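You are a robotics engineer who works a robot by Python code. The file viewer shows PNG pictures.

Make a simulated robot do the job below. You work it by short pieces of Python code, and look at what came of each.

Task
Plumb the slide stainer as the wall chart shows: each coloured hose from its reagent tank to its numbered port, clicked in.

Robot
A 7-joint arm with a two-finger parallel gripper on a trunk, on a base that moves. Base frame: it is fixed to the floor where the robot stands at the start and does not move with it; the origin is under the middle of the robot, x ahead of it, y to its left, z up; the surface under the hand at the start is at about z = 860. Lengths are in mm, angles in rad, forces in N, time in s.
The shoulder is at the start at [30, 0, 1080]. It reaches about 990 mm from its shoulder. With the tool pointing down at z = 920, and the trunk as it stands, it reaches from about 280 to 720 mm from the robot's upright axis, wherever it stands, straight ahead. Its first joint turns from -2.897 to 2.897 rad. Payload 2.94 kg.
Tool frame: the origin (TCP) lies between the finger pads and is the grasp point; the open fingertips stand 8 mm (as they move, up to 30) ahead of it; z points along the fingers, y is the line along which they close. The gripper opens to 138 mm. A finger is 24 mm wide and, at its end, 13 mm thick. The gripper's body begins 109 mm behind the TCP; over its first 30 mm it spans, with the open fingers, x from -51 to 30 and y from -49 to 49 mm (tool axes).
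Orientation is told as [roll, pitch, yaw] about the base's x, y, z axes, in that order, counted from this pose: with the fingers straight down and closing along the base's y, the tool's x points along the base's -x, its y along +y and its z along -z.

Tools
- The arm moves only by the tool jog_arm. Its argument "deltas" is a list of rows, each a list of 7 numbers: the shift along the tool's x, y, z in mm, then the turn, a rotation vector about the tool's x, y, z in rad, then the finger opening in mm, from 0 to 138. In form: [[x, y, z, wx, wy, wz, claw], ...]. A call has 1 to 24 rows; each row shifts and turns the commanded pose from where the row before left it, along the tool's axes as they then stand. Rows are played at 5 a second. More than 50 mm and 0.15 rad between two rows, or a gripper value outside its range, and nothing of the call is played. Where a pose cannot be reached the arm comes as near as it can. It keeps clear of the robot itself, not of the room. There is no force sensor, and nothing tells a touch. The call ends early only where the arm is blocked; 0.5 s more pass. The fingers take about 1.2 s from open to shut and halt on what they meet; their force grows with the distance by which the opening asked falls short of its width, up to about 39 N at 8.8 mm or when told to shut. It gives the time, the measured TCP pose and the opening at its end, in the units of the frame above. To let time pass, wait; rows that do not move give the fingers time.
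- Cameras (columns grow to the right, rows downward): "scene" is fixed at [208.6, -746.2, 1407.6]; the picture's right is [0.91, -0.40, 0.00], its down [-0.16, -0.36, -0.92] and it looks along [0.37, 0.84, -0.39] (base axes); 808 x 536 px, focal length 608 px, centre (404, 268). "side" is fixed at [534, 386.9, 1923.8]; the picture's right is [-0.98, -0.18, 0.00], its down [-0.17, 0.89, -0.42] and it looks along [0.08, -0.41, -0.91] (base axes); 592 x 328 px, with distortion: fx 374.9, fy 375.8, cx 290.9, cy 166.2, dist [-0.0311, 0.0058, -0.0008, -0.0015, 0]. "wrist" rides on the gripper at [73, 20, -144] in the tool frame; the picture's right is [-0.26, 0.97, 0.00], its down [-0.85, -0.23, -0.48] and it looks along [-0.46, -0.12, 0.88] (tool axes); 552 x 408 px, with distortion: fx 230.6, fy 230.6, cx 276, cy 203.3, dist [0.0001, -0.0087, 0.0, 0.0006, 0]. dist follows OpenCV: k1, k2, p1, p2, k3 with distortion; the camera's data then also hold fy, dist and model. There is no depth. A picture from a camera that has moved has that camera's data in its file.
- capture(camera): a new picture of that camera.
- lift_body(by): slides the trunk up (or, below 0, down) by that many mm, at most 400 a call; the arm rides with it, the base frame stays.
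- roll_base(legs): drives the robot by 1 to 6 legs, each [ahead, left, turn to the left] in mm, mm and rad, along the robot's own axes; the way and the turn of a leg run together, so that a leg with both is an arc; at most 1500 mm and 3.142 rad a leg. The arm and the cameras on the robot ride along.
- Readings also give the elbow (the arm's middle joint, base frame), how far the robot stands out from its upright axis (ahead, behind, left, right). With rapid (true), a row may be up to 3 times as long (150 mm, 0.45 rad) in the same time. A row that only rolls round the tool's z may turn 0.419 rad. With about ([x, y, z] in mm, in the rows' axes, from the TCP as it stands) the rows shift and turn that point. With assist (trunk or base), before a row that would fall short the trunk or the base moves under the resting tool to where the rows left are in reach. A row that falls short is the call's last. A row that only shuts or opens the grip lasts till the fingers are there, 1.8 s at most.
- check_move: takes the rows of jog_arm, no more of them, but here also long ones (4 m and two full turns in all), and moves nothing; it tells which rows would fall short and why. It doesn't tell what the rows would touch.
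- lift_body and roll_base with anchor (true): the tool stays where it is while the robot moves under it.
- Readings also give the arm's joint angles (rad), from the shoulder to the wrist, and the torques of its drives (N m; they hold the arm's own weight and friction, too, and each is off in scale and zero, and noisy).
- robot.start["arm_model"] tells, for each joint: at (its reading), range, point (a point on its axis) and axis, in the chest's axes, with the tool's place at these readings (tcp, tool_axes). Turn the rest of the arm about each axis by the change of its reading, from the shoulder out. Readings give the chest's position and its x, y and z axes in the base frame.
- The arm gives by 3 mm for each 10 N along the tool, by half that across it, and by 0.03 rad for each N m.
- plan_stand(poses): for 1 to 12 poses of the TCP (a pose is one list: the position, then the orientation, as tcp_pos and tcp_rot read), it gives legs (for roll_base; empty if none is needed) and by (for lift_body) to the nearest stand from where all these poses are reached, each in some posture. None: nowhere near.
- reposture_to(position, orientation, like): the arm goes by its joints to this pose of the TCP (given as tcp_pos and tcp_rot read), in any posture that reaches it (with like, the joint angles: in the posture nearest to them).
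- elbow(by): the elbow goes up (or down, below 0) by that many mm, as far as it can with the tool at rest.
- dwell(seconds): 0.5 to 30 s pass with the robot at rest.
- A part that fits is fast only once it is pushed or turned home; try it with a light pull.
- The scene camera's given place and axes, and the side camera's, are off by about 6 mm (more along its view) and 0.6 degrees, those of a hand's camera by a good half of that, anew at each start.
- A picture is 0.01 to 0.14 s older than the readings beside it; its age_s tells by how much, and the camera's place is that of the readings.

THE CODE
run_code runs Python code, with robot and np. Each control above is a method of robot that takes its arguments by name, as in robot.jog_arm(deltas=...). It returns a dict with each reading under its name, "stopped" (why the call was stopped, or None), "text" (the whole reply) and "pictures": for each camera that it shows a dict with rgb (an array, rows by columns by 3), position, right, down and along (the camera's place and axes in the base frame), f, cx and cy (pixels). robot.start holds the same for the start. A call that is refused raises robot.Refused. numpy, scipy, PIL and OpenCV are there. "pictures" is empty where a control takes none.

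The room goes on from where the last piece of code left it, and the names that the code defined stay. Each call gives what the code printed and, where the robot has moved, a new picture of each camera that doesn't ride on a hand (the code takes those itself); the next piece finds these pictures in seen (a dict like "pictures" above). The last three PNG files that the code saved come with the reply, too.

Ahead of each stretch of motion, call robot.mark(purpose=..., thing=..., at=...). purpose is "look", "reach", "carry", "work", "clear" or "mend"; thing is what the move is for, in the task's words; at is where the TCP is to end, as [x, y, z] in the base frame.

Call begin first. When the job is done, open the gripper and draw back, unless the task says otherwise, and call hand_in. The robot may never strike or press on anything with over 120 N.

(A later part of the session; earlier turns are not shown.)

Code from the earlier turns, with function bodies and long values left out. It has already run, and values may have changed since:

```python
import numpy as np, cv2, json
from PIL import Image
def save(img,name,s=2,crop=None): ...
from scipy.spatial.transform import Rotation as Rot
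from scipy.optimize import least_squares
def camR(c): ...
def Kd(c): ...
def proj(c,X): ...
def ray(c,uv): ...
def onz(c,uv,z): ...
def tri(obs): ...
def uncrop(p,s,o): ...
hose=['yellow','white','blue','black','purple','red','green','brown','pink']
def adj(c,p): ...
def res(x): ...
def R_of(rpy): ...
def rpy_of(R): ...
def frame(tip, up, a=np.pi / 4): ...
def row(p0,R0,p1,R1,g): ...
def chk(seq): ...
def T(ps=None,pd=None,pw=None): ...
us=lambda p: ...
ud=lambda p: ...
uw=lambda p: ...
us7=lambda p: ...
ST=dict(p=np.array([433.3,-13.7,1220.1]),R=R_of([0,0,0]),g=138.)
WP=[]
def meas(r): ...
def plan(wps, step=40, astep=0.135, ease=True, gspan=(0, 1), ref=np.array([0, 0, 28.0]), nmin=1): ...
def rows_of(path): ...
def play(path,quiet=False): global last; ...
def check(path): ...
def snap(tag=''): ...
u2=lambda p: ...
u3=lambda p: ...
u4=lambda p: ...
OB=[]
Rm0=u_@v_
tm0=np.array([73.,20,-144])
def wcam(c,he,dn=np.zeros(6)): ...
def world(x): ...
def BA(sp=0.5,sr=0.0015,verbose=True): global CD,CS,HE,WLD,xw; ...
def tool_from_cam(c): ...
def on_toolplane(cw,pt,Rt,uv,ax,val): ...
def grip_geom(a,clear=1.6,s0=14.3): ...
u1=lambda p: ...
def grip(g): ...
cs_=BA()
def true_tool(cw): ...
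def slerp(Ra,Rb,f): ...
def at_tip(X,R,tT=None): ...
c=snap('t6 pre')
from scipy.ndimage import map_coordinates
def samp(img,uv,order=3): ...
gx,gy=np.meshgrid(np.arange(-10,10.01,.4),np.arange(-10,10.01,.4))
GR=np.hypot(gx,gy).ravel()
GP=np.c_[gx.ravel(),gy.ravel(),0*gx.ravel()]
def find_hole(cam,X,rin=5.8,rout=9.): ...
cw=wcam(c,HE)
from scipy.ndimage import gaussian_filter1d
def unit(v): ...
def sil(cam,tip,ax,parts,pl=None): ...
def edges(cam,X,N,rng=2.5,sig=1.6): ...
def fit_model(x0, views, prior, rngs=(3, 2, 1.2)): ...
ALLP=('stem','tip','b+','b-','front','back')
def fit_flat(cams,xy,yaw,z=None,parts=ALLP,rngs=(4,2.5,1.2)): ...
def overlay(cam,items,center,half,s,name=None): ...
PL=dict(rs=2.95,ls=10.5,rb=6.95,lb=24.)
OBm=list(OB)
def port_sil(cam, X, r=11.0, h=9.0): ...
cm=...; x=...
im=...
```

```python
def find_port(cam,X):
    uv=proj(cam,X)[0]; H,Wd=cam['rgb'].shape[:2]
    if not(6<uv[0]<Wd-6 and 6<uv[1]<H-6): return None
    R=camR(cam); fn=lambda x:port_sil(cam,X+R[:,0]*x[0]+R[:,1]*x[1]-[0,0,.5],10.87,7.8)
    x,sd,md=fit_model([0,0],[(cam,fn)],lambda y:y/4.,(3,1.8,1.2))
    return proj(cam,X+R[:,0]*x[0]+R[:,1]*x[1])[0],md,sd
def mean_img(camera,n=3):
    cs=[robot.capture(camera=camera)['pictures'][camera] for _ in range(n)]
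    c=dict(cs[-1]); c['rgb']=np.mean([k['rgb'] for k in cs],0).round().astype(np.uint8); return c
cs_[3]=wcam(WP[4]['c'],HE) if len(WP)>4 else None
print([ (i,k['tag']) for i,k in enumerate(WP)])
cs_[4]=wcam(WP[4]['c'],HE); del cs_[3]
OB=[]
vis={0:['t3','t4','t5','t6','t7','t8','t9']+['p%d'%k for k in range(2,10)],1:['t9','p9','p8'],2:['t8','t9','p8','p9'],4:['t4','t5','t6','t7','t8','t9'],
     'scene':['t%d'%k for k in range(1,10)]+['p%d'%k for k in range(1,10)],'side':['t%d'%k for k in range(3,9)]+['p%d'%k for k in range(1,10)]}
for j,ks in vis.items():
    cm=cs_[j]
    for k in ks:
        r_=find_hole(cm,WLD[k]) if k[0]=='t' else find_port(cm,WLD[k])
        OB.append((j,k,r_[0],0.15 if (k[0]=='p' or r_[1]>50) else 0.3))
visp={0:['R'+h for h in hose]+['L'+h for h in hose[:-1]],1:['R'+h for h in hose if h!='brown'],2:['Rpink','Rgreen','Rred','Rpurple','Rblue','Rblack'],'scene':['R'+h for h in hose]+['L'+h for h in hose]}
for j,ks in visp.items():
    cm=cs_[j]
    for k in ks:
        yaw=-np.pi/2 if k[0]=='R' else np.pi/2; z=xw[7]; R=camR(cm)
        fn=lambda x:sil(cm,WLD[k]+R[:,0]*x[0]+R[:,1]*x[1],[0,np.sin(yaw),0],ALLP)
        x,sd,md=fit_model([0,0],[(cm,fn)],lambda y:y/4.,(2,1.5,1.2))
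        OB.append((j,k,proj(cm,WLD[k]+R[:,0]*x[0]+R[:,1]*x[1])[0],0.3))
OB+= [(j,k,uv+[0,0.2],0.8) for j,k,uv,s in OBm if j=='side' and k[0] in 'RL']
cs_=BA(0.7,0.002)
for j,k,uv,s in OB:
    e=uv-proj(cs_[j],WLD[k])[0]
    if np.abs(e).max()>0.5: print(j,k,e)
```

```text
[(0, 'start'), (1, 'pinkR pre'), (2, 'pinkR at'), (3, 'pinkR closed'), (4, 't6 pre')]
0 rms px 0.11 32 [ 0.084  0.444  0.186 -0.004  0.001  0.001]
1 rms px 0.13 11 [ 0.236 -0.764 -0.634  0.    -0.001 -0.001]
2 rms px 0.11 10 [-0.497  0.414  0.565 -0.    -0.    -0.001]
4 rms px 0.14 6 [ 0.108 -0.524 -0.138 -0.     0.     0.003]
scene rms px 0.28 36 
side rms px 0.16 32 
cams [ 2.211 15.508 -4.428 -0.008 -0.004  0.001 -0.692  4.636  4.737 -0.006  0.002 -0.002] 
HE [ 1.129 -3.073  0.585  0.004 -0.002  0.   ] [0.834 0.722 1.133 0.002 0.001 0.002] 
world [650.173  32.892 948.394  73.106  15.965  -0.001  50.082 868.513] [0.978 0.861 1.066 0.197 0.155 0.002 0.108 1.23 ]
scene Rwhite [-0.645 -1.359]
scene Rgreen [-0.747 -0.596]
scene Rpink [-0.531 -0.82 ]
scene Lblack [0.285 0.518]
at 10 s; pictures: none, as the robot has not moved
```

```python
OB=[o for o in OB if not(o[0]=='scene' and o[1][0]=='R')]+[(j,k,uv+[0,0.0],0.8) for j,k,uv,s in OBm if j=='scene' and k[0]=='R']
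cs_=BA(0.7,0.002)
cw=dict(cs_[2]); cw['rgb']=WP[3]['c']['rgb']
HP=('stem','tip','b+','b-','front')
x,sd,md=fit_flat([cw],WLD['Rpink']+[-1.3,0,0],-np.pi/2,parts=HP,rngs=(1.5,1.2,1.2)); print(x,sd,md)
pt,Rt=true_tool(cw); tipT=Rt.T@(np.r_[x[:2],xw[7]]-pt); axT=Rt.T@np.array([np.cos(x[2]),np.sin(x[2]),0]); print('in hand',tipT,axT)
im1=overlay(cw,[(sil(cw,pt+Rt@tipT,Rt@axT,HP)[0],(0,255,0))],proj(cw,pt+Rt@(tipT-axT*12))[0],(22,30),12)
cw=cs_[4]; pt,Rt=true_tool(cw); X=pt+Rt@tipT; print('tip-hole',X-WLD['t6'],Rt@axT, 'tool-cmd',pt-ST['p'])
def with_img(cam,c): d=dict(cam); d['rgb']=c['rgb']; return d
sc=with_img(CS,mean_img('scene'))
im2=overlay(cw,[(sil(cw,X,Rt@axT,HP)[0],(0,255,0)),([WLD['t6']],(255,255,0))],proj(cw,X)[0],(22,30),12)
im3=overlay(sc,[(sil(sc,X,Rt@axT,ALLP)[0],(0,255,0)),([WLD['t6']],(255,255,0)),([X-Rt@axT*s for s in (36,40,44,48,52)],(255,0,0))],proj(sc,X+[0,0,15])[0],(15,20),18)
Image.fromarray(np.hstack([im1,im2,im3])).save('w.png')
```

```text
0 rms px 0.09 32 [ 0.068  0.399  0.172 -0.004  0.     0.001]
1 rms px 0.09 11 [ 0.21  -0.788 -0.625  0.    -0.001 -0.001]
2 rms px 0.08 10 [-0.484  0.452  0.585 -0.001 -0.    -0.002]
4 rms px 0.14 6 [ 0.14  -0.5   -0.138 -0.     0.     0.003]
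scene rms px 0.25 36 
side rms px 0.17 32 
cams [ 2.14  15.075 -4.969 -0.008 -0.005  0.001 -0.69   4.853  4.818 -0.007  0.002 -0.002] 
HE [ 1.053 -3.084  0.695  0.004 -0.002  0.   ] [0.836 0.729 1.143 0.002 0.002 0.002] 
world [650.372  32.837 948.298  73.103  16.016  -0.001  50.102 868.509] [0.994 0.867 1.07  0.199 0.163 0.002 0.109 1.249]
[ 592.799 -205.19    -1.559] [0.131 0.102 0.007] 0.1728357110028868
in hand [16.029  1.542 45.023] [ 0.796 -0.012  0.605]
tip-hole [ 2.534  0.795 10.487] [ 0.001 -0.013 -1.   ] tool-cmd [ 0.051 -0.97   0.945]
at 10 s; pictures: w.png
```

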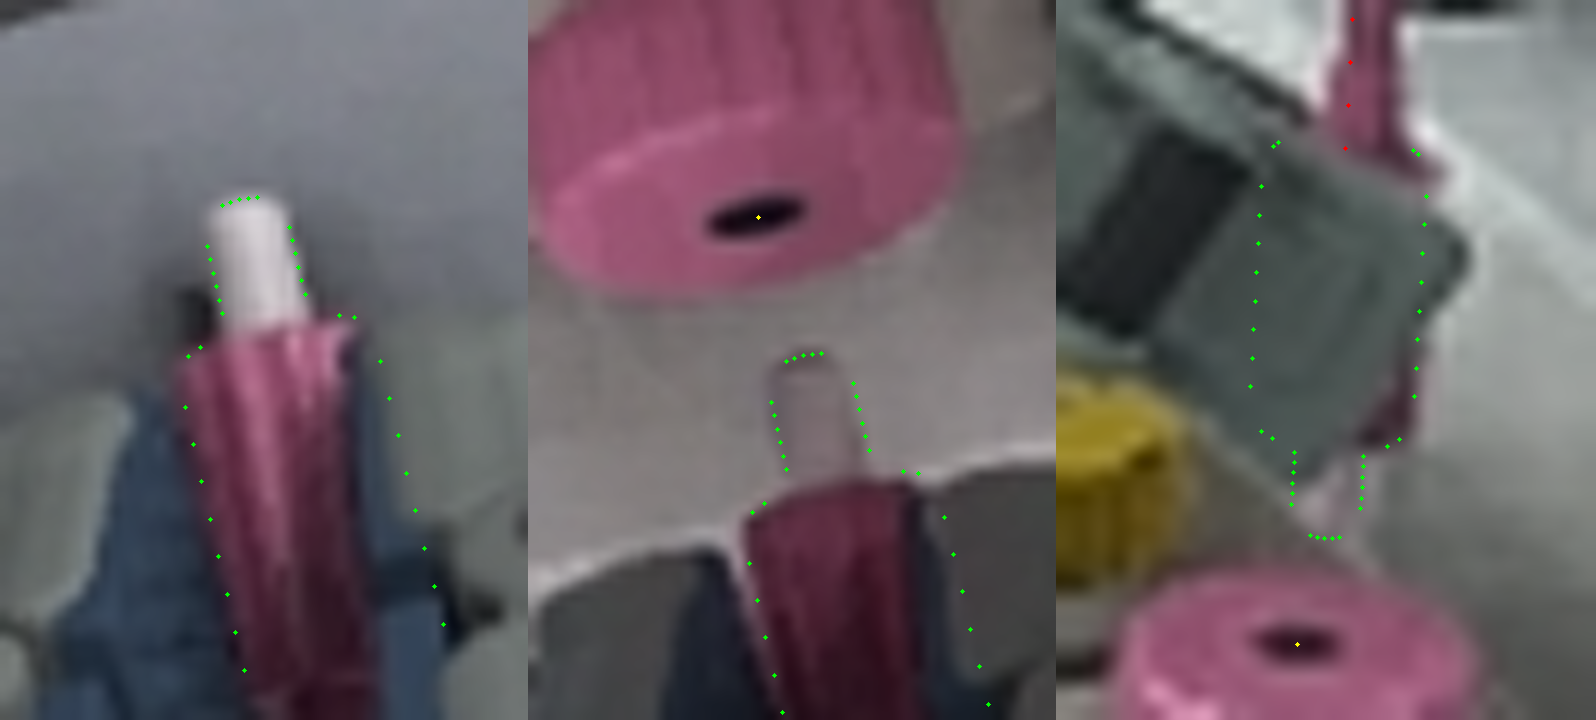

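```python
def cone_sil(cam,tip,ax,r0=4.8,r1=3.1):
    ax=unit(ax); v=unit(cam['position']-(tip-ax*40)); n=unit(np.cross(ax,v)); Pn=[]
    for sgn in (1,-1):
        for f in (.3,.45,.6,.75,.9): Pn.append((tip-ax*(34.5+10*f)+sgn*n*(r0+(r1-r0)*f),sgn*n))
    return np.array([p for p,_ in Pn]),np.array([q for _,q in Pn])
for h in ('green','red','purple'):
    cm=cs_[2]; x,_,_=fit_flat([cm],WLD['R'+h],-np.pi/2); X=np.r_[x[:2],xw[7]]; A=[np.cos(x[2]),np.sin(x[2]),0]
    print(fit_model([4.8,3.1],[(cm,lambda y:cone_sil(cm,X,A,*y))],lambda y:(y-[4.8,3.1])/2,(1.5,1.2))[0])
def hidden(cam,X,pt,Rt,gap=13.,m=1.0):
    o=Rt.T@(cam['position']-pt); Xt=(X-pt)@Rt; hid=np.zeros(len(X),bool)
    for sgn in (1,-1):
        for lo,hi in (((-12-m,gap/2+.8-m*.3,-20),(12+m,gap/2+13+m,27+m)),((-15-m,gap/2+4,-110),(15+m,gap/2+23,0))):
            lo=np.array(lo,float);hi=np.array(hi,float)
            if sgn<0: lo[1],hi[1]=-hi[1],-lo[1]
            d=o-Xt; t1=(lo-Xt)/d; t2=(hi-Xt)/d; tn=np.minimum(t1,t2).max(1); tf=np.maximum(t1,t2).min(1)
            hid|=(tf>np.maximum(tn,0.0))&(tn<1)
    return hid
def full_sil(cam,tip,ax):
    A,B=sil(cam,tip,ax,ALLP); C,D=cone_sil(cam,tip,ax); return np.r_[A,C],np.r_[B,D]
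def fit_held(cw,sc,tipT,axT,sig_t=0.06):
    pt,Rt=true_tool(cw); ey=np.array([0,1.,0]); upT=np.cross(ey,axT); upT/=np.linalg.norm(upT); piv=tipT-axT*28
    def pose(x):
        ax=unit(axT+x[3]*upT+x[4]*ey); return pt+Rt@(piv+x[0]*axT+x[1]*ey+x[2]*upT+28*ax),Rt@ax
    views=[]
    for cm in [cw]+([sc] if sc is not None else []):
        keep=~hidden(cm,full_sil(cm,*pose(np.zeros(5)))[0],pt,Rt,m=1.0 if cm is cw else 2.0)
        views.append((cm,lambda x,cm=cm,keep=keep:tuple(q[keep] for q in full_sil(cm,*pose(x)))))
    x,sd,md=fit_model(np.zeros(5),views,lambda y:y/[1.5,0.6,0.8,sig_t,0.02],(2.,1.5,1.2))
    X,A=pose(x); return X,A,x,sd,[fn(x)[0] for _,fn in views]
X,A,x,sd,pts=fit_held(cw,sc,tipT,axT); print(X-WLD['t6'],A,x,sd)
def show_held(cw,sc,X,H,pts,name='w.png'):
    im2=overlay(cw,[(pts[0],(0,255,0)),([H],(255,255,0))],proj(cw,X)[0]+[0,8],(33,33),9)
    im3=overlay(sc,[(pts[-1],(0,255,0)),([H],(255,255,0))],proj(sc,X+[0,0,15])[0],(22,27),11)
    Image.fromarray(np.hstack([im2,im3])).save(name)
show_held(cw,sc,X,WLD['t6'],pts)
print(find_hole(sc,WLD['t6'])[0]-proj(sc,WLD['t6']))
```

```text
[4.544 3.173]
[4.496 2.82 ]
[4.391 3.079]
[-0.097  0.808 11.039] [-0.085  0.    -0.996] [-0.454 -0.377  0.249  0.085  0.014] [0.263 0.092 0.421 0.032 0.005]
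[[0.066 0.035]]
at 10 s; pictures: w.png
```

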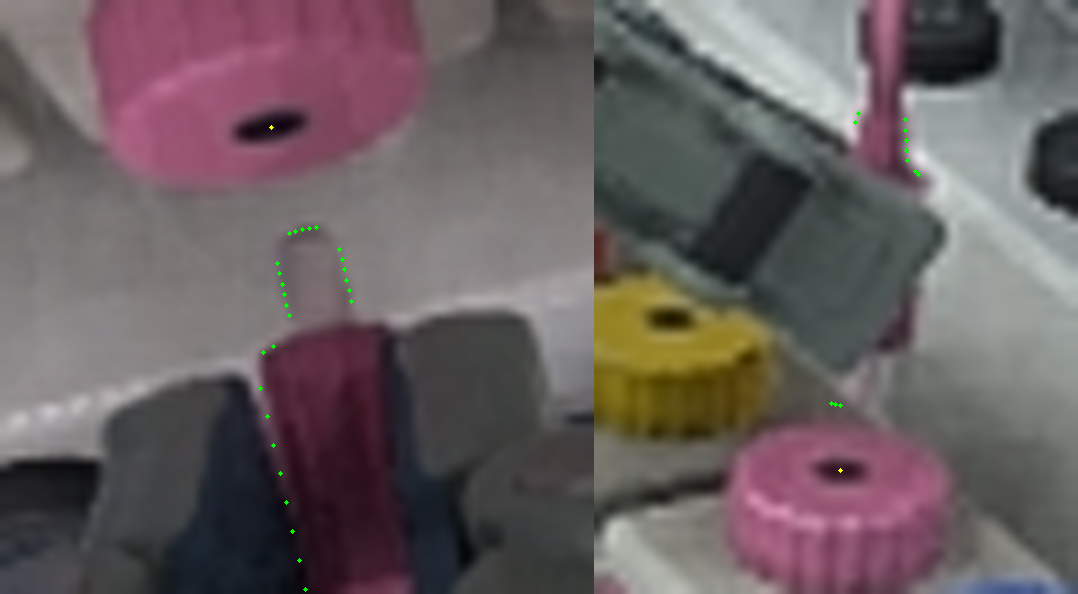

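```python
uA=lambda p:uncrop(p,10,(230,140))+[0,0.2]; uB=lambda p:uncrop(p,10,(430,330))+[0,0.2]
p1,R1_=true_tool(cs_[1])
for nm,a_,b_ in [('k1 near',(810,450),(400,552)),('k2 near',(940,793),(303,254)),('k1 far',(25,645),(750,442)),('padcorner far',(272,398),(755,745)),('padcorner far low',(358,640),(680,757))]:
    print(nm,R1_.T@(tri([(cs_[1],uA(a_)),(CS,uB(b_))])-p1))
uA=lambda p:uncrop(p,8,(200,120))+[0,0.2]; uB=lambda p:uncrop(p,10,(430,340))+[0,0.2]
p2,R2_=true_tool(cs_[2])
for nm,a_,b_ in [('k1 near',(865,527),(463,742)),('k2 near',(962,798),(362,450)),('k1 far',(278,671),(778,632)),('k2 far',(170,978),(688,342))]:
    print(nm,R2_.T@(tri([(cs_[2],uA(a_)),(CS,uB(b_))])-p2))
pt,Rt=true_tool(cw)
box=np.array([[x_,y_,z_] for y_ in(-6.3,-19.3) for x_,z_ in [(12,27),(6,27),(0,27),(-6,27),(-12,27),(12,20),(12,10),(-12,20),(-12,10)]])
overlay(sc,[(pt+box@Rt.T,(255,0,0)),(full_sil(sc,pt+Rt@tipT,Rt@axT)[0],(0,255,0))],proj(sc,X+[0,0,15])[0],(22,27),22,'w.png');
```

```text
k1 near [12.895 27.311 -8.986]
k2 near [ 12.551  28.047 -48.992]
k1 far [ 12.772 -25.222  -8.947]
padcorner far [ 11.562 -12.317  28.252]
padcorner far low [-11.437 -12.077  28.797]
k1 near [12.97  25.552 -9.537]
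k2 near [ 12.861  26.458 -49.319]
k1 far [ 12.862 -23.069  -9.38 ]
k2 far [ 12.762 -23.788 -49.277]
at 10 s; pictures: w.png
```

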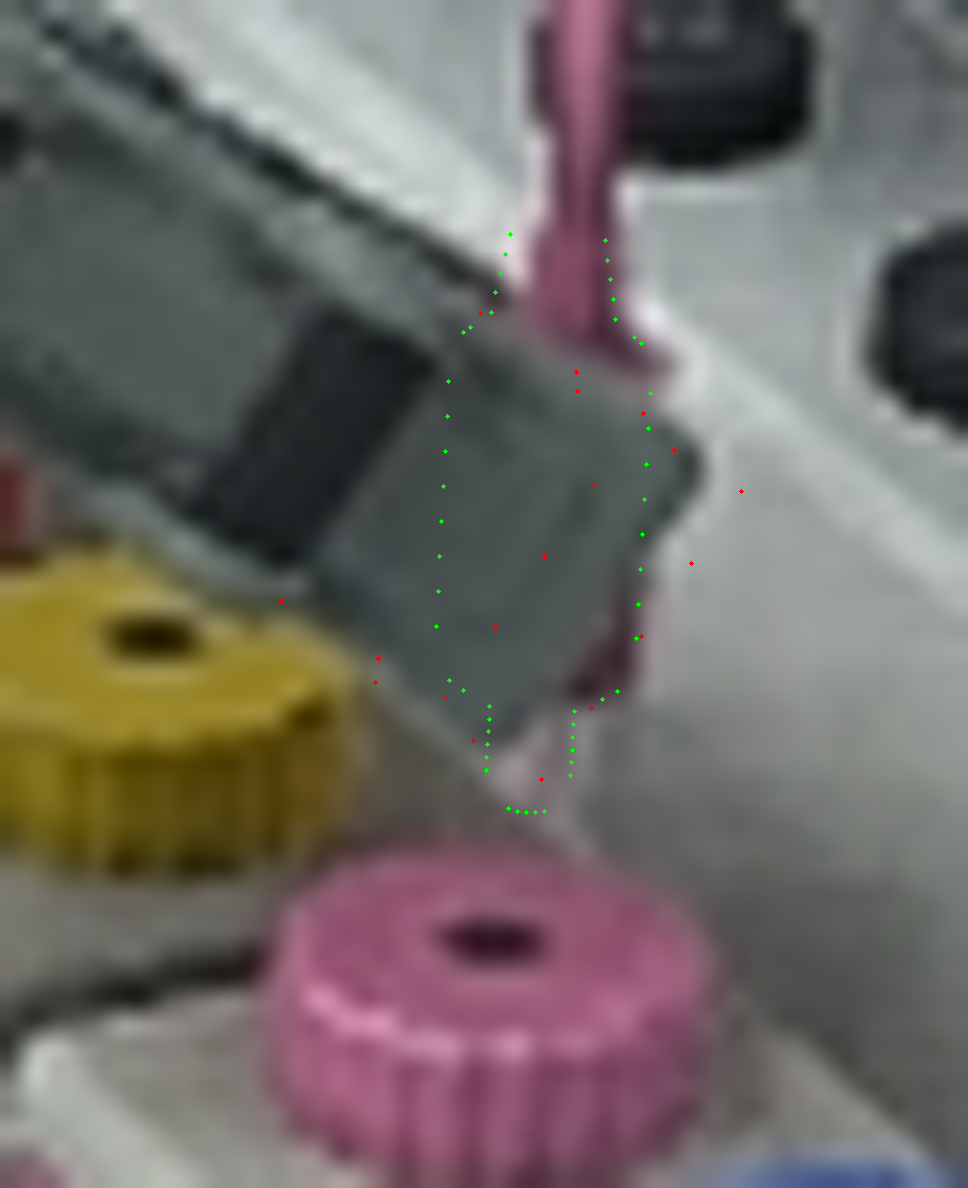

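```python
dF=np.array([-0.3,1.2,0])
def true_tool(cw):
    Rm=Rm0@Rot.from_rotvec(HE[3:]).as_matrix(); tm=tm0+Rm0@HE[:3]-dF
    R=camR(cw)@Rm.T; return cw['position']-R@tm,R
def hidden(cam,X,pt,Rt,gap=13.,m=1.0):
    o=Rt.T@(cam['position']-pt); Xt=(X-pt)@Rt; hid=np.zeros(len(X),bool)
    for sgn in (1,-1):
        for lo,hi in (((-12-m,gap/2+.9,-20),(12+m,gap/2+7+m,26.5+m)),((-9-m,gap/2+4,-20),(9+m,gap/2+13,22+m)),((-15-m,gap/2+4,-110),(15+m,gap/2+23,0))):
            lo=np.array(lo,float);hi=np.array(hi,float)
            if sgn<0: lo[1],hi[1]=-hi[1],-lo[1]
            d=o-Xt; t1=(lo-Xt)/d; t2=(hi-Xt)/d; tn=np.minimum(t1,t2).max(1); tf=np.maximum(t1,t2).min(1)
            hid|=(tf>np.maximum(tn,0.0))&(tn<1)
    return hid
def cone_sil(cam,tip,ax,r0=4.5,r1=3.0):
    ax=unit(ax); v=unit(cam['position']-(tip-ax*40)); n=unit(np.cross(ax,v)); Pn=[]
    for sgn in (1,-1):
        for f in (.3,.45,.6,.75,.9): Pn.append((tip-ax*(34.5+10*f)+sgn*n*(r0+(r1-r0)*f),sgn*n))
    return np.array([p for p,_ in Pn]),np.array([q for _,q in Pn])
tipT=tipT-dF; tipT[1]=0; axT[1]=0; axT=unit(axT)
X,A,x,sd,pts=fit_held(cw,sc,tipT,axT,0.04); print(X-WLD['t6'],A,x,sd)
show_held(cw,sc,X,WLD['t6'],pts)
def rot_between(a,b):
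    v=np.cross(a,b); s=np.linalg.norm(v); return np.eye(3) if s<1e-9 else Rot.from_rotvec(v/s*np.arctan2(s,a@b)).as_matrix()
def shifted(X,Xn,dR=np.eye(3),p=None,R=None):
    # commanded pose that takes the held point X to Xn with the turn dR
    p=ST['p'] if p is None else p; R=ST['R'] if R is None else R
    return Xn+dR@(p-X),dR@R
```

```text
[ 1.995  0.582 10.709] [-0.032  0.003 -0.999] [-0.207  0.007 -0.373  0.033  0.004] [0.137 0.075 0.16  0.009 0.004]
at 10 s; pictures: w.png
```

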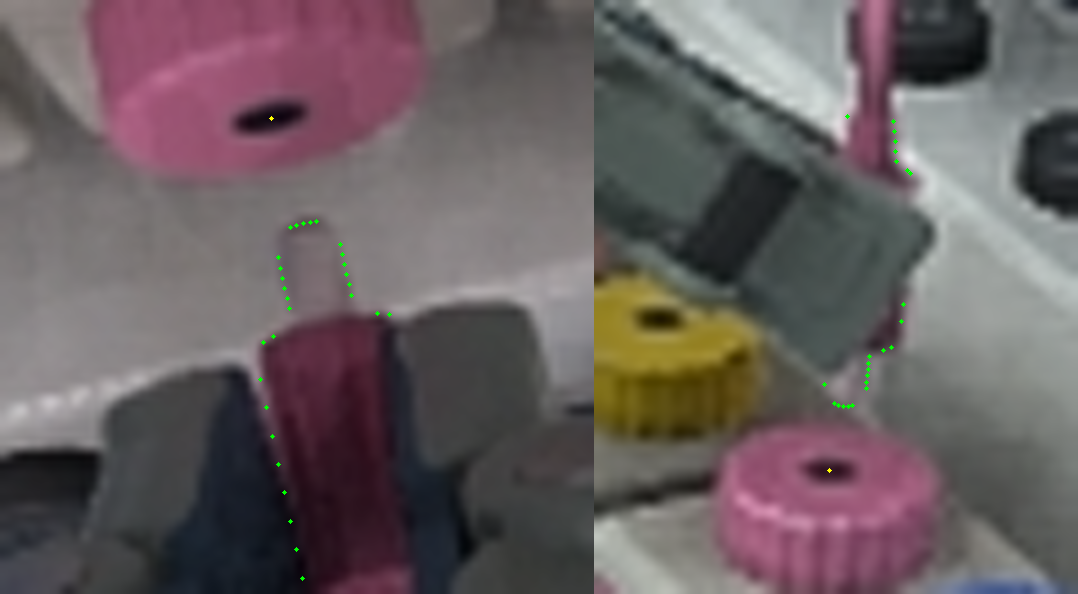

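```python
def self_hidden(cw,X):
    pt,Rt=true_tool(cw); X=np.atleast_2d(X); o=Rt.T@(cw['position']-pt); Xt=(X-pt)@Rt; g=max(last['finger_gap'],12)
    hid=hidden(cw,X,pt,Rt,g,2.)
    for lo,hi in (((-42,-50,-200),(31,50,-103)),((-14,g/2+6,-110),(14,48,-50)),((-14,-48,-110),(14,-g/2-6,-50))):
        lo=np.array(lo,float);hi=np.array(hi,float); d=o-Xt; t1=(lo-Xt)/d; t2=(hi-Xt)/d; tn=np.minimum(t1,t2).max(1); tf=np.maximum(t1,t2).min(1); hid|=(tf>np.maximum(tn,0))&(tn<1)
    return hid
USED=set(); GONE=set()
def localize(c,verbose=True,skip=()):
    cw=wcam(c,HE); dn=np.zeros(6)
    for it in range(2):
        obs=[]
        for k,Xk in WLD.items():
            if k in USED or k in GONE or k in skip: continue
            if ((Xk-cw['position'])@cw['along'])<40: continue
            uv=proj(cw,Xk)[0]
            if not(12<uv[0]<540 and 12<uv[1]<396): continue
            if k[0] in 'tp':
                if self_hidden(cw,Xk+np.array([[0,0,0],[0,8,0],[0,-8,0],[8,0,0],[-8,0,-6 if k[0]=='p' else 0]])).any(): continue
                if k[0]=='t':
                    r_=find_hole(cw,Xk)
                    if r_ is None or r_[1]<18 or r_[2]>0.45*r_[1]: continue
                    obs.append((k,r_[0],0.15 if r_[1]>50 else .3))
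                else:
                    r_=find_port(cw,Xk)
                    if r_ is None or r_[1]>0.25: continue
                    obs.append((k,r_[0],0.2))
            else:
                A=np.array([0,-1. if k[0]=='R' else 1.,0]); R=camR(cw)
                if self_hidden(cw,np.array([Xk,Xk-A*18,Xk-A*35])).any() or not(12<proj(cw,Xk-A*35)[0,0]<540): continue
                x,sd,md=fit_model([0,0],[(cw,lambda x:sil(cw,Xk+R[:,0]*x[0]+R[:,1]*x[1],A,ALLP))],lambda y:y/4.,(2.5,1.5,1.2))
                if md<0.3: obs.append((k,proj(cw,Xk+R[:,0]*x[0]+R[:,1]*x[1])[0],0.35))
        if not obs: print('no landmarks'); return cw
        Xs=np.array([WLD[o[0]] for o in obs]); U=np.array([o[1] for o in obs]); Sg=np.array([o[2] for o in obs])[:,None]
        s=least_squares(lambda d:np.r_[((proj(wcam(c,HE,d),Xs)-U)/Sg).ravel(),d[:3]/0.8,d[3:]/0.002],dn,loss='soft_l1',f_scale=1.5,x_scale=[1,1,1,.003,.003,.003]); dn=s.x; cw=wcam(c,HE,dn)
    e=np.linalg.norm(proj(cw,Xs)-U,axis=1)
    if verbose: print('loc',' '.join('%s:%.1f'%(o[0],v) for o,v in zip(obs,e)),dn.round(3))
    return cw
def look_held(sock,sig=0.03,show=True):
    global cw,sc,X,A,tipT,axT
    cw=localize(snap(sock)); sc=with_img(CS,mean_img('scene',2))
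    X,A,x,sd,pts=fit_held(cw,sc,tipT,axT,sig); pt,Rt=true_tool(cw)
    print(sock,'tip-hole',(X-WLD[sock]).round(2),'axis',A.round(3),'slip',x.round(2),'sd',sd[2:4].round(2),'tool-cmd',(pt-ST['p']).round(1))
    if show: show_held(cw,sc,X,WLD[sock],pts)
    return pt,Rt
pt,Rt=true_tool(cw); tipT=Rt.T@(X-pt); axT=Rt.T@A
q,Q=shifted(X,WLD['t6']+[0,0,1.5],rot_between(A,np.array([0,0,-1.])))
play(plan([(q,Q,0)],step=6))
pt,Rt=look_held('t6')
```

```text
t 10.4 n 2 tcp [622.4 -19.4 988.1] err [-1.  -1.9  0.3] [-0.004 -0.001  0.001] gap 12.6 stop None chest 1079.4
loc p1:0.2 p2:0.2 t3:0.1 p3:0.2 t4:0.4 p4:0.2 t5:0.1 p5:0.3 t6:0.1 t7:0.4 t8:0.2 p8:0.1 t9:1.0 p9:0.1 [ 1.69   1.671 -0.013 -0.002 -0.001 -0.004]
t6 tip-hole [0.66 0.18 0.93] axis [-0.011  0.002 -1.   ] slip [ 0.1   0.07 -0.09  0.01  0.01] sd [0.16 0.01] tool-cmd [1.1 0.5 0.7]
at 11 s; pictures: scene, side, w.png
```

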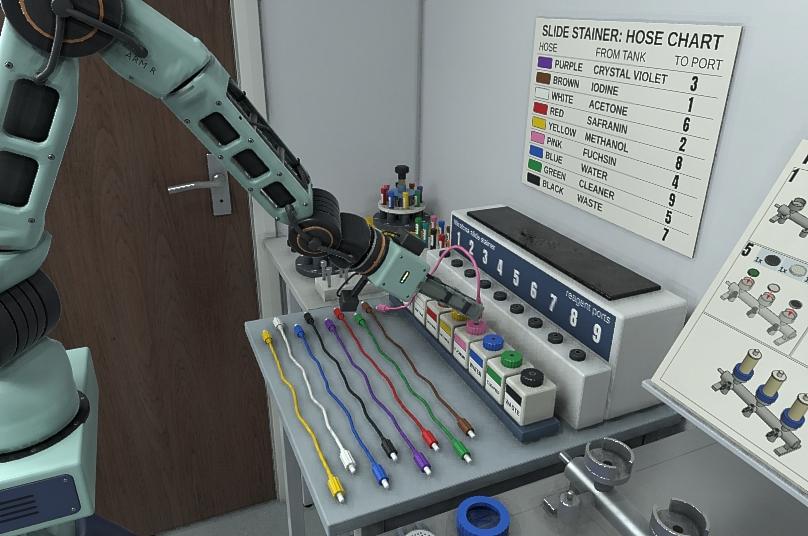

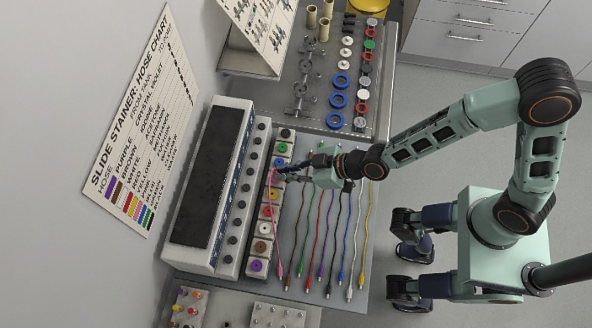

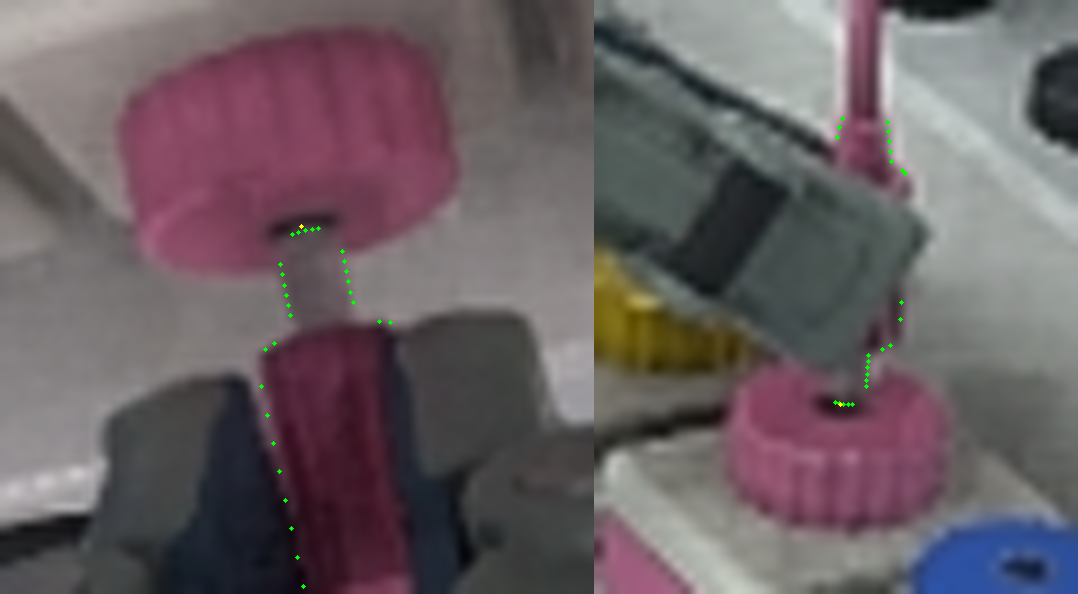

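```python
AM=robot.start['arm_model']
def fk(q):
    Rr=np.eye(3); t=np.zeros(3); pts=[];axs=[]
    for i in range(7):
        P_=Rr@np.array(AM['point'][i])+t; a_=Rr@unit(AM['axis'][i]); pts.append(P_);axs.append(a_)
        dR=Rot.from_rotvec(a_*(q[i]-AM['at'][i])).as_matrix(); Rr=dR@Rr; t=dR@(t-P_)+P_
    return Rr@np.array(AM['tcp'])+t,Rr@np.array(AM['tool_axes']).T,np.array(pts),np.array(axs)
def force(r1,r0):
    p,R,pts,axs=fk(r1['joint angles']); x_=p+R@tipT; J=np.cross(axs,x_-pts)/1000
    dt=np.array(r1['joint torques'])-np.array(r0['joint torques'])
    wgt=np.array([1,.7,1,1,2,2,2.]); return np.linalg.lstsq(J*wgt[:,None],-dt*wgt,rcond=None)[0].round(1),dt
r0=last; H=WLD['t6']
robot.mark(purpose='work',thing='press the pink plug home in the fuchsin tank',at=list(ST['p']-[0,0,14]))
q,Q=shifted(X,H+[0.1,0,-3]); q2,_=shifted(X,H+[0.1,0,-8]); q3,_=shifted(X,H+[0.1,0,-12]); q4,_=shifted(X,H+[0.1,0,-14])
play([(k,Q,0) for k in (q,q2,q3,q4)]); print(force(last,r0))
USED.add('t6'); GONE|={'Rpink','Lpink'}
cw=localize(snap('t6 in')); pt,Rt=true_tool(cw); print('tip by tool',pt+Rt@tipT-H,'tool-cmd',pt-ST['p'])
sc=with_img(CS,mean_img('scene',2)); X2=pt+Rt@tipT
show_held(cw,sc,X2,H,[full_sil(cw,X2,Rt@axT)[0],full_sil(sc,X2,Rt@axT)[0]])
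```

```text
t 11.7 n 4 tcp [621.9 -18.6 979.3] err [-0.9 -0.9  6.5] [-0.005 -0.017  0.001] gap 12.6 stop None chest 1080.0
(array([1. , 1.8, 8.9]), array([ 1.54,  5.26, -1.85,  4.81,  0.54,  1.66, -0.03]))
loc p1:0.1 p2:0.3 t3:0.3 p3:0.3 t4:0.2 p4:0.5 t5:0.2 p5:0.2 t7:0.2 t8:0.5 p8:0.4 t9:0.7 p9:0.1 [ 1.242  1.926  0.294 -0.001 -0.    -0.006]
tip by tool [ 0.967 -0.646 -6.313] tool-cmd [1.106 0.086 7.879]
at 12 s; pictures: scene, side, w.png
```

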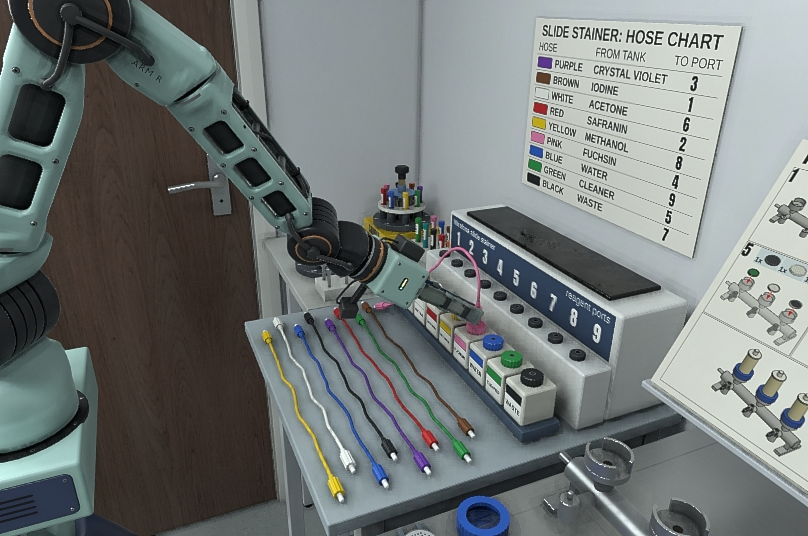

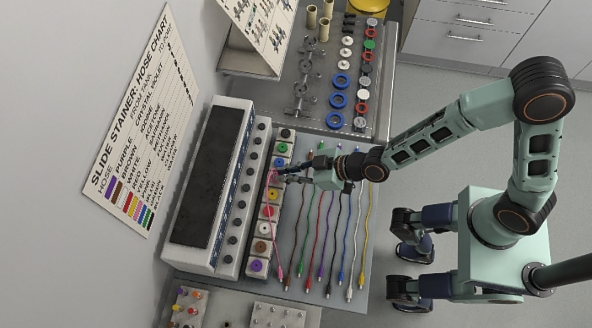

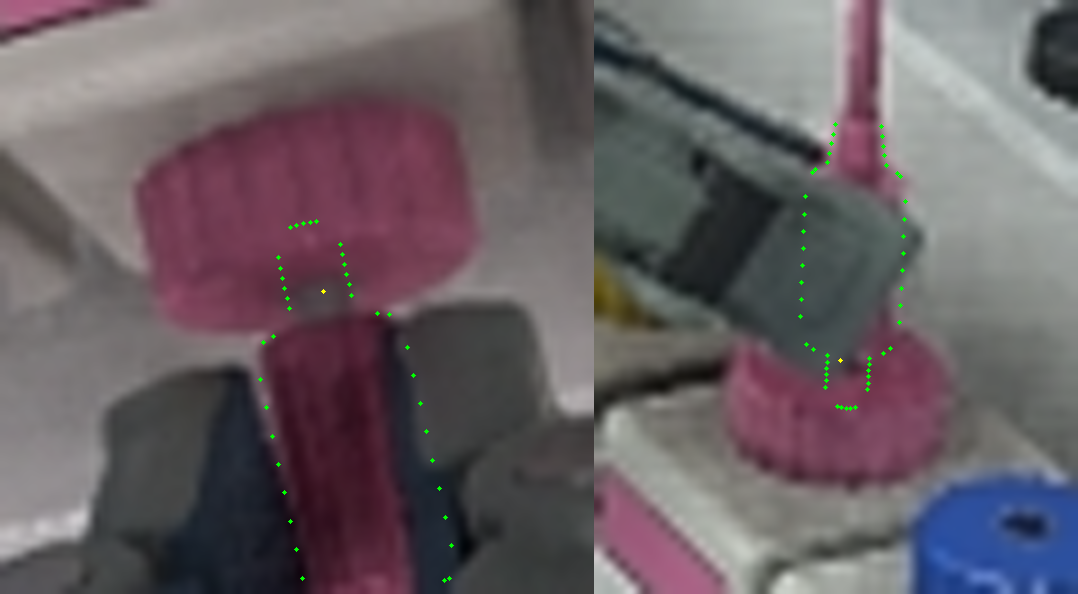

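```python
p_=ST['p'].copy(); Q=ST['R']
play([(p_+[-.2,0.1,-4],Q,0),(p_+[-.4,0.2,-7],Q,0)]); print(force(last,r0))
def seated(sock,show=True):
    global cw,sc
    H=WLD[sock]; cw=localize(snap(sock+' in'),verbose=False); pt,Rt=true_tool(cw); X2=pt+Rt@tipT
    print(sock,'tip by tool',(X2-H).round(1),'tool-cmd',(pt-ST['p']).round(1))
    if show:
        sc=with_img(CS,mean_img('scene',2)); show_held(cw,sc,X2,H,[full_sil(cw,X2,Rt@axT)[0],full_sil(sc,X2,Rt@axT)[0]])
    return X2-H
seated('t6')
```

```text
t 12.2 n 2 tcp [622.2 -18.9 976.2] err [-0.2 -1.4 10.4] [-0.006 -0.025  0.002] gap 12.6 stop None chest 1080.0
(array([ 3.1,  1.4, 11.3]), array([ 0.96,  6.87, -2.11,  6.94,  0.88,  2.53, -0.01]))
t6 tip by tool [  1.4  -0.4 -11. ] tool-cmd [ 1.6  0.2 10. ]
at 12 s; pictures: scene, side, w.png
```

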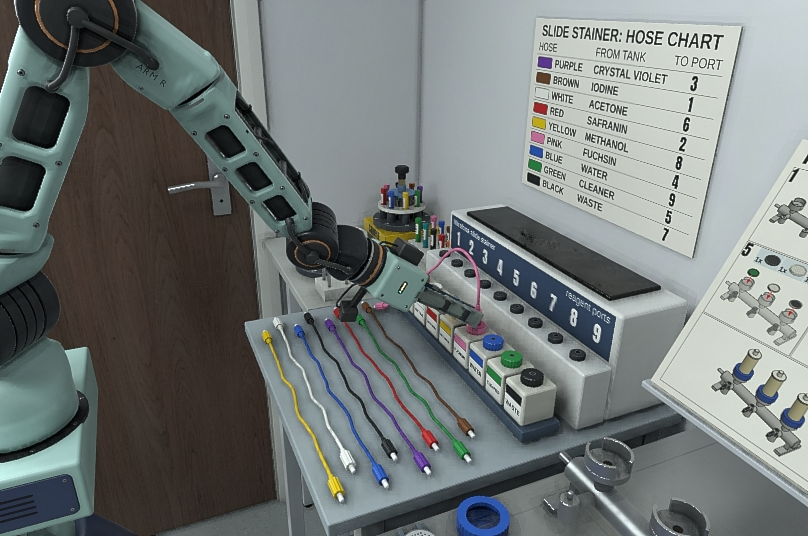

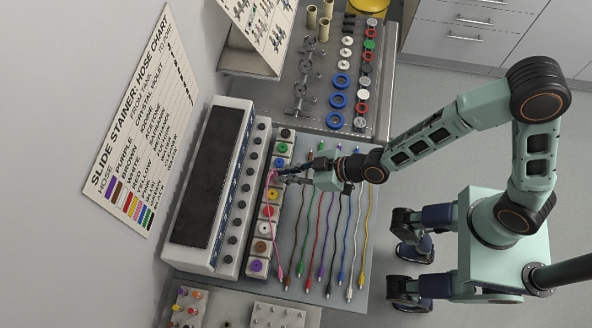

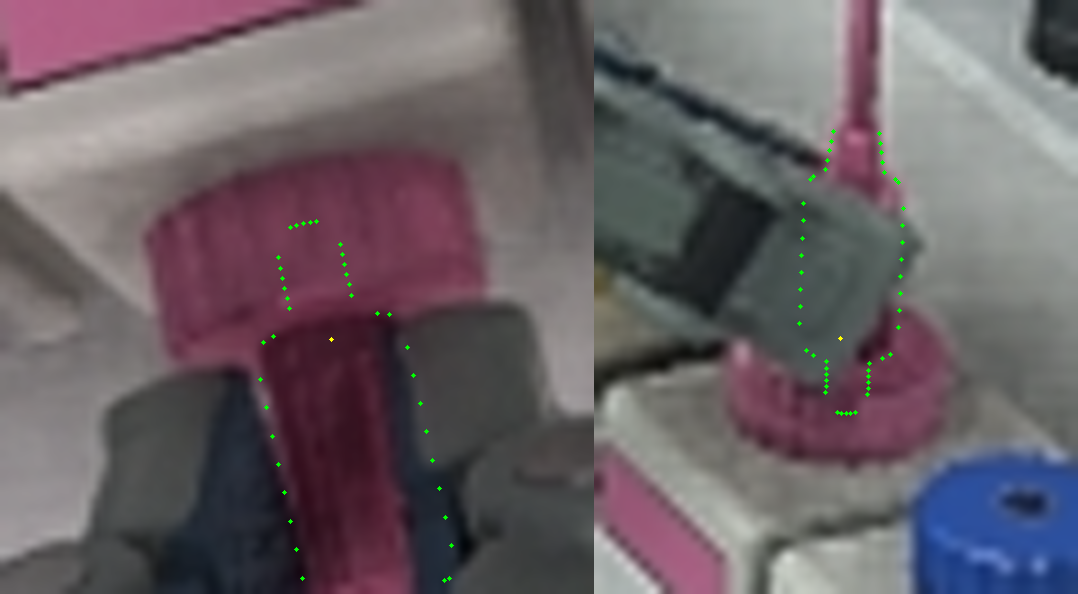

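```python
robot.mark(purpose='work',thing='light pull on the pink plug',at=list(ST['p']+[0,0,14]))
p_=ST['p'].copy()
play([(p_+[0.3,0,7],Q,0),(p_+[0.5,0,14],Q,0)]); print(force(last,r0))
seated('t6')
save(sc['rgb'],'s.png',6,(340,220,540,360)); save(cw['rgb'],'w2.png',2)
sd_=with_img(CD,mean_img('side',2)); save(sd_['rgb'],'d.png',8,(230,150,340,310))
```

```text
t 13.0 n 2 tcp [620.6 -18.8 975.2] err [-2.3 -1.3 -4.6] [-0.001  0.006  0.002] gap 12.6 stop None chest 1080.3
(array([ 4.4,  0.2, -8.7]), array([ 0.07, -4.27,  0.56, -2.12, -0.15, -1.1 , -0.01]))
t6 tip by tool [ -0.5  -0.5 -10.6] tool-cmd [ 0.7 -0.3 -2.7]
at 13 s; pictures: scene, side, s.png, w2.png, d.png
```

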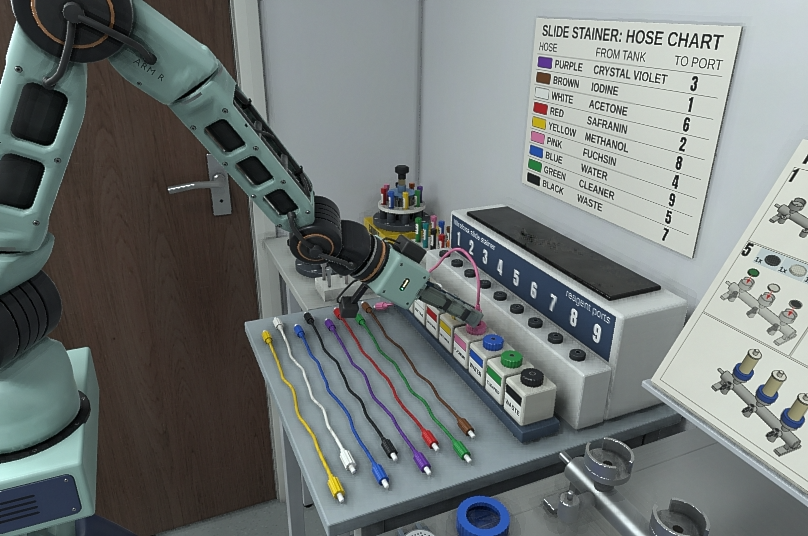

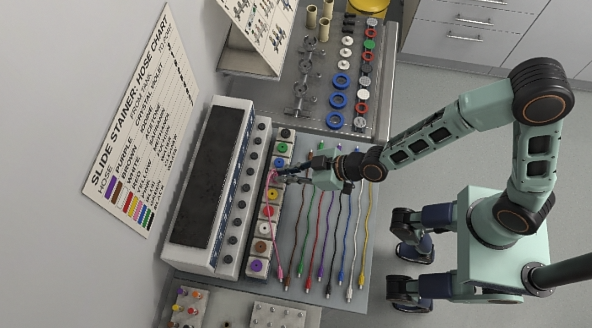

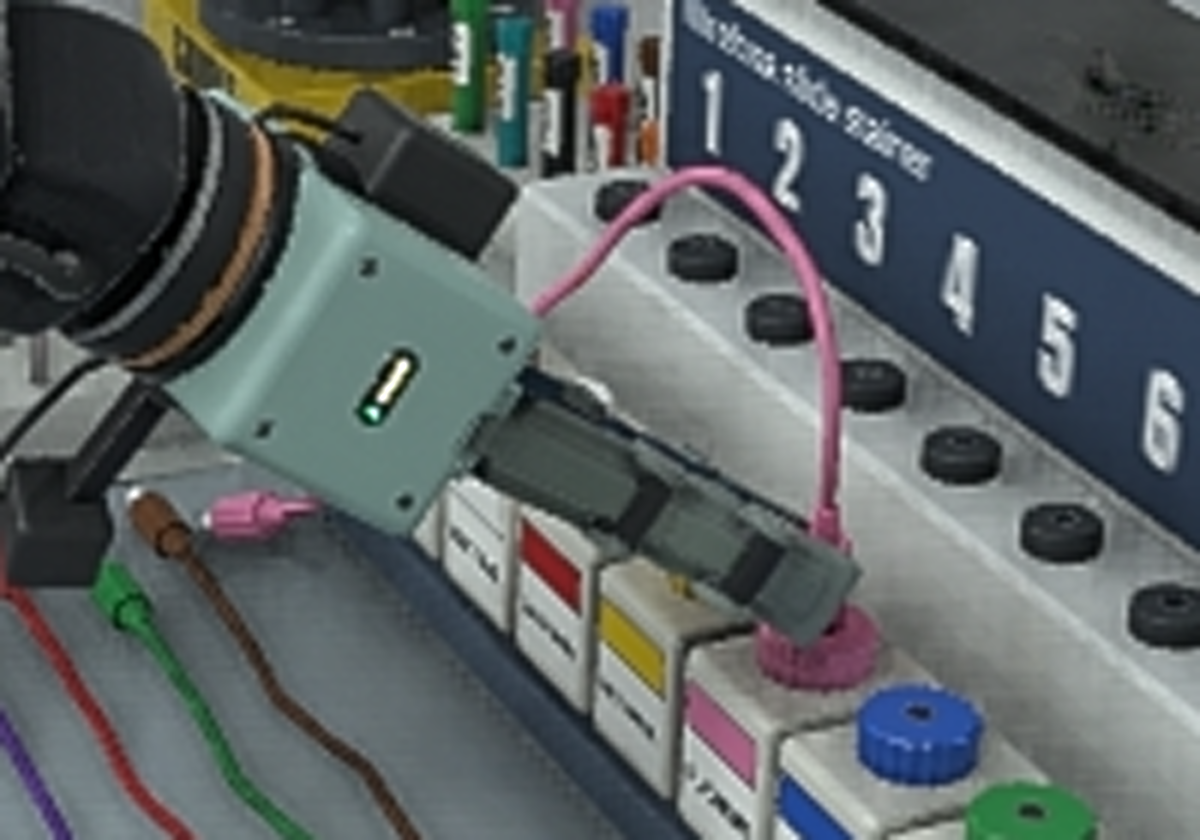

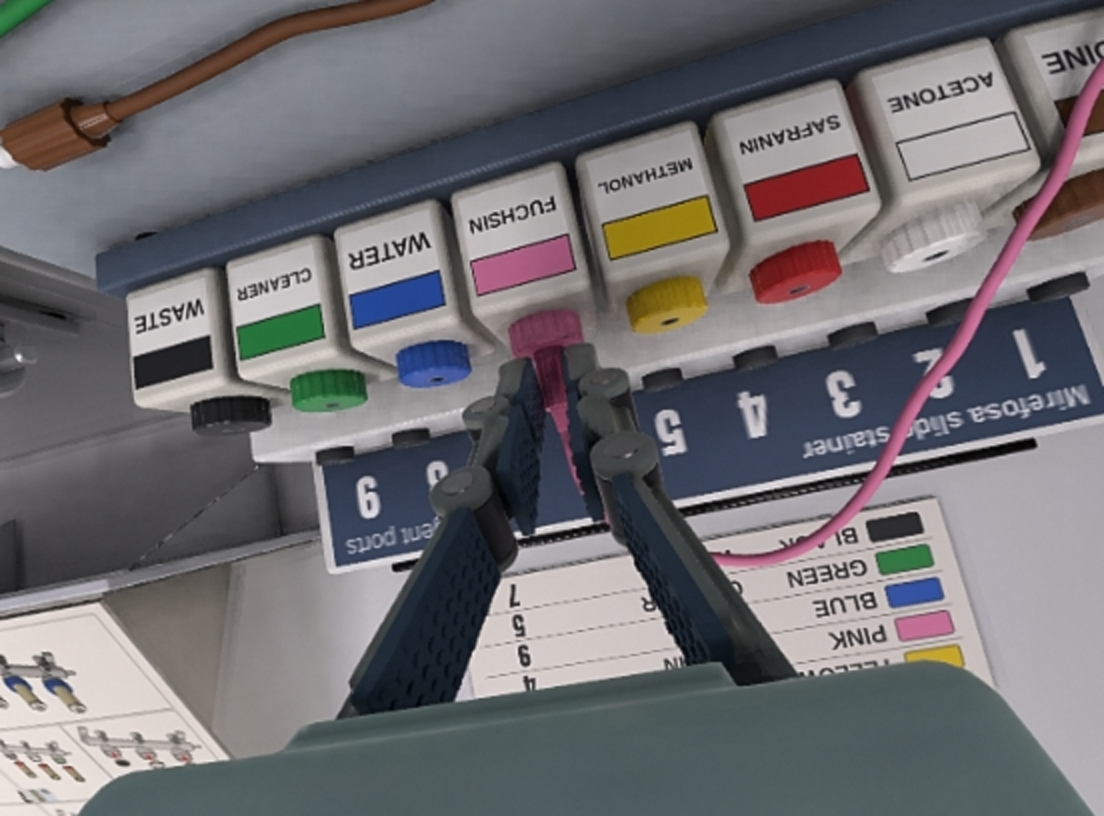

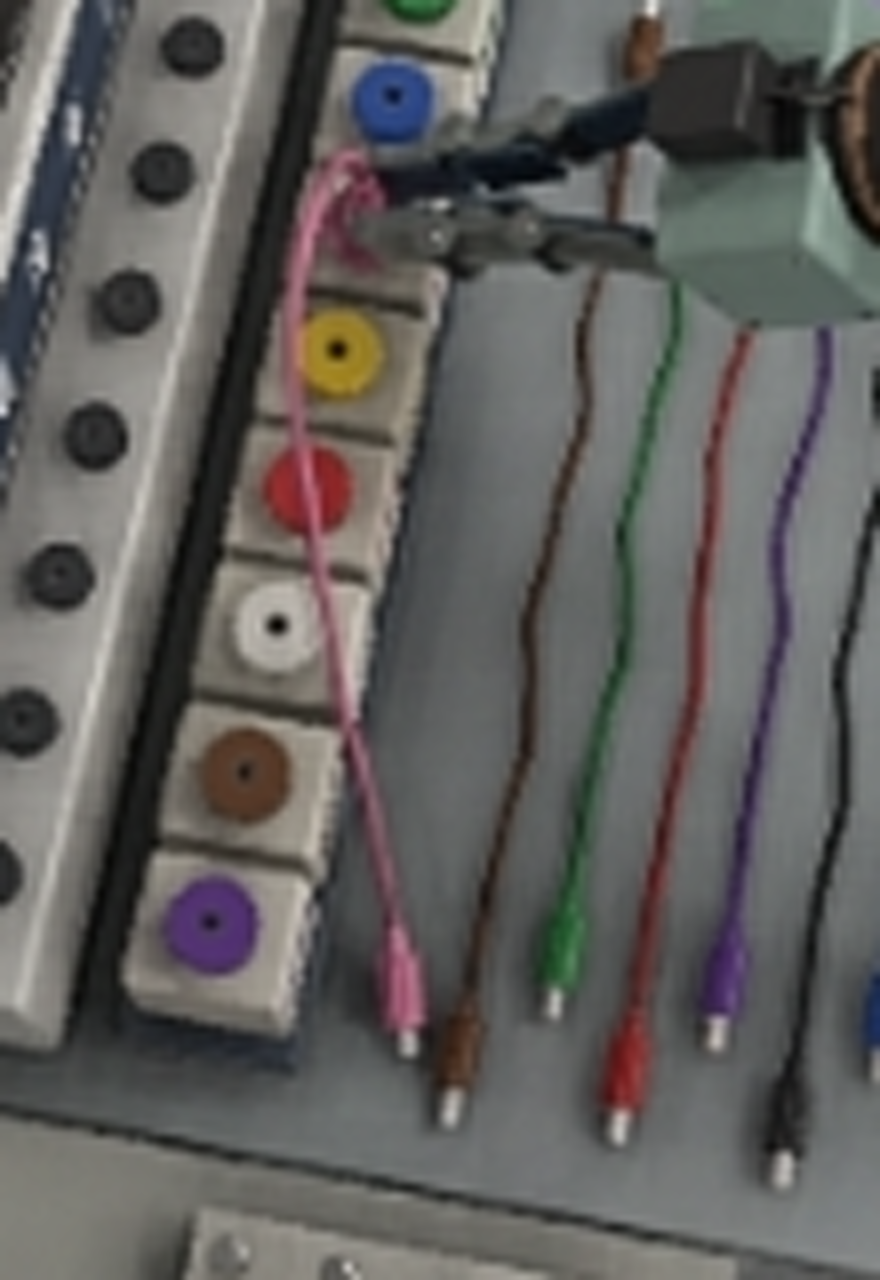

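```python
def axis_of(yaw,el): return np.array([np.cos(yaw)*np.cos(el),np.sin(yaw)*np.cos(el),np.sin(el)])
def fit_free(cams,tip,ax,rngs=(2.5,1.5,1.2),rest=True,keeps=None):
    ax=unit(ax); x0=np.r_[tip,np.arctan2(ax[1],ax[0]),np.arcsin(ax[2])]
    def pr(y):
        r=list((y-x0)/[5,5,5,.3,.3])
        if rest:
            A_=axis_of(y[3],y[4]); ce=np.cos(y[4]); low=min(y[2]-A_[2]*10.5-7*ce,y[2]-A_[2]*34.5-7*ce,y[2]-A_[2]*0.7-2.9*ce)
            r.append((low-(xw[7]-7))/0.3)
        return np.array(r)
    keeps=keeps or [slice(None)]*len(cams)
    views=[(cm,lambda x,cm=cm,kp=kp:tuple(q[kp] for q in full_sil(cm,x[:3],axis_of(x[3],x[4])))) for cm,kp in zip(cams,keeps)]
    x,sd,md=fit_model(x0,views,pr,rngs); return x[:3],axis_of(x[3],x[4]),sd,[fn(x)[0] for _,fn in views]
def show_free(cams,tip,ax,pts,name='w.png',mm=40):
    ims=[]
    for cm,p in zip(cams,pts):
        ctr=tip-ax*20; dist=(ctr-cm['position'])@cm['along']; h=int(max(10,mm*cm['f']/dist)); s=max(1,int(round(250/h)))
        im=overlay(cm,[(p,(0,255,255))],proj(cm,ctr)[0],(h,h),s); ims.append(cv2.resize(im,(500,500)))
    Image.fromarray(np.hstack(ims)).save(name)
t_=tri([(sc,uncrop((203,522),6,(340,220))),(sd_,uncrop((409,1056),8,(230,150)))]); b_=tri([(sc,uncrop((312,507),6,(340,220))),(sd_,uncrop((396,922),8,(230,150)))])
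print(t_,b_,np.linalg.norm(t_-b_))
Xf,Af,sd,pts=fit_free([sc,sd_],t_,t_-b_); print(Xf,Af,sd); show_free([sc,sd_],Xf,Af,pts)
print(WLD['Lbrown'])
```

```text
[583.344 251.419 863.807] [599.391 209.822 884.903] 49.323655230743995
[583.82 250.84 865.32] [-0.284  0.871 -0.401] [0.209 0.265 0.307 0.012 0.011]
[566.094 270.306 868.509]
at 13 s; pictures: w.png
```

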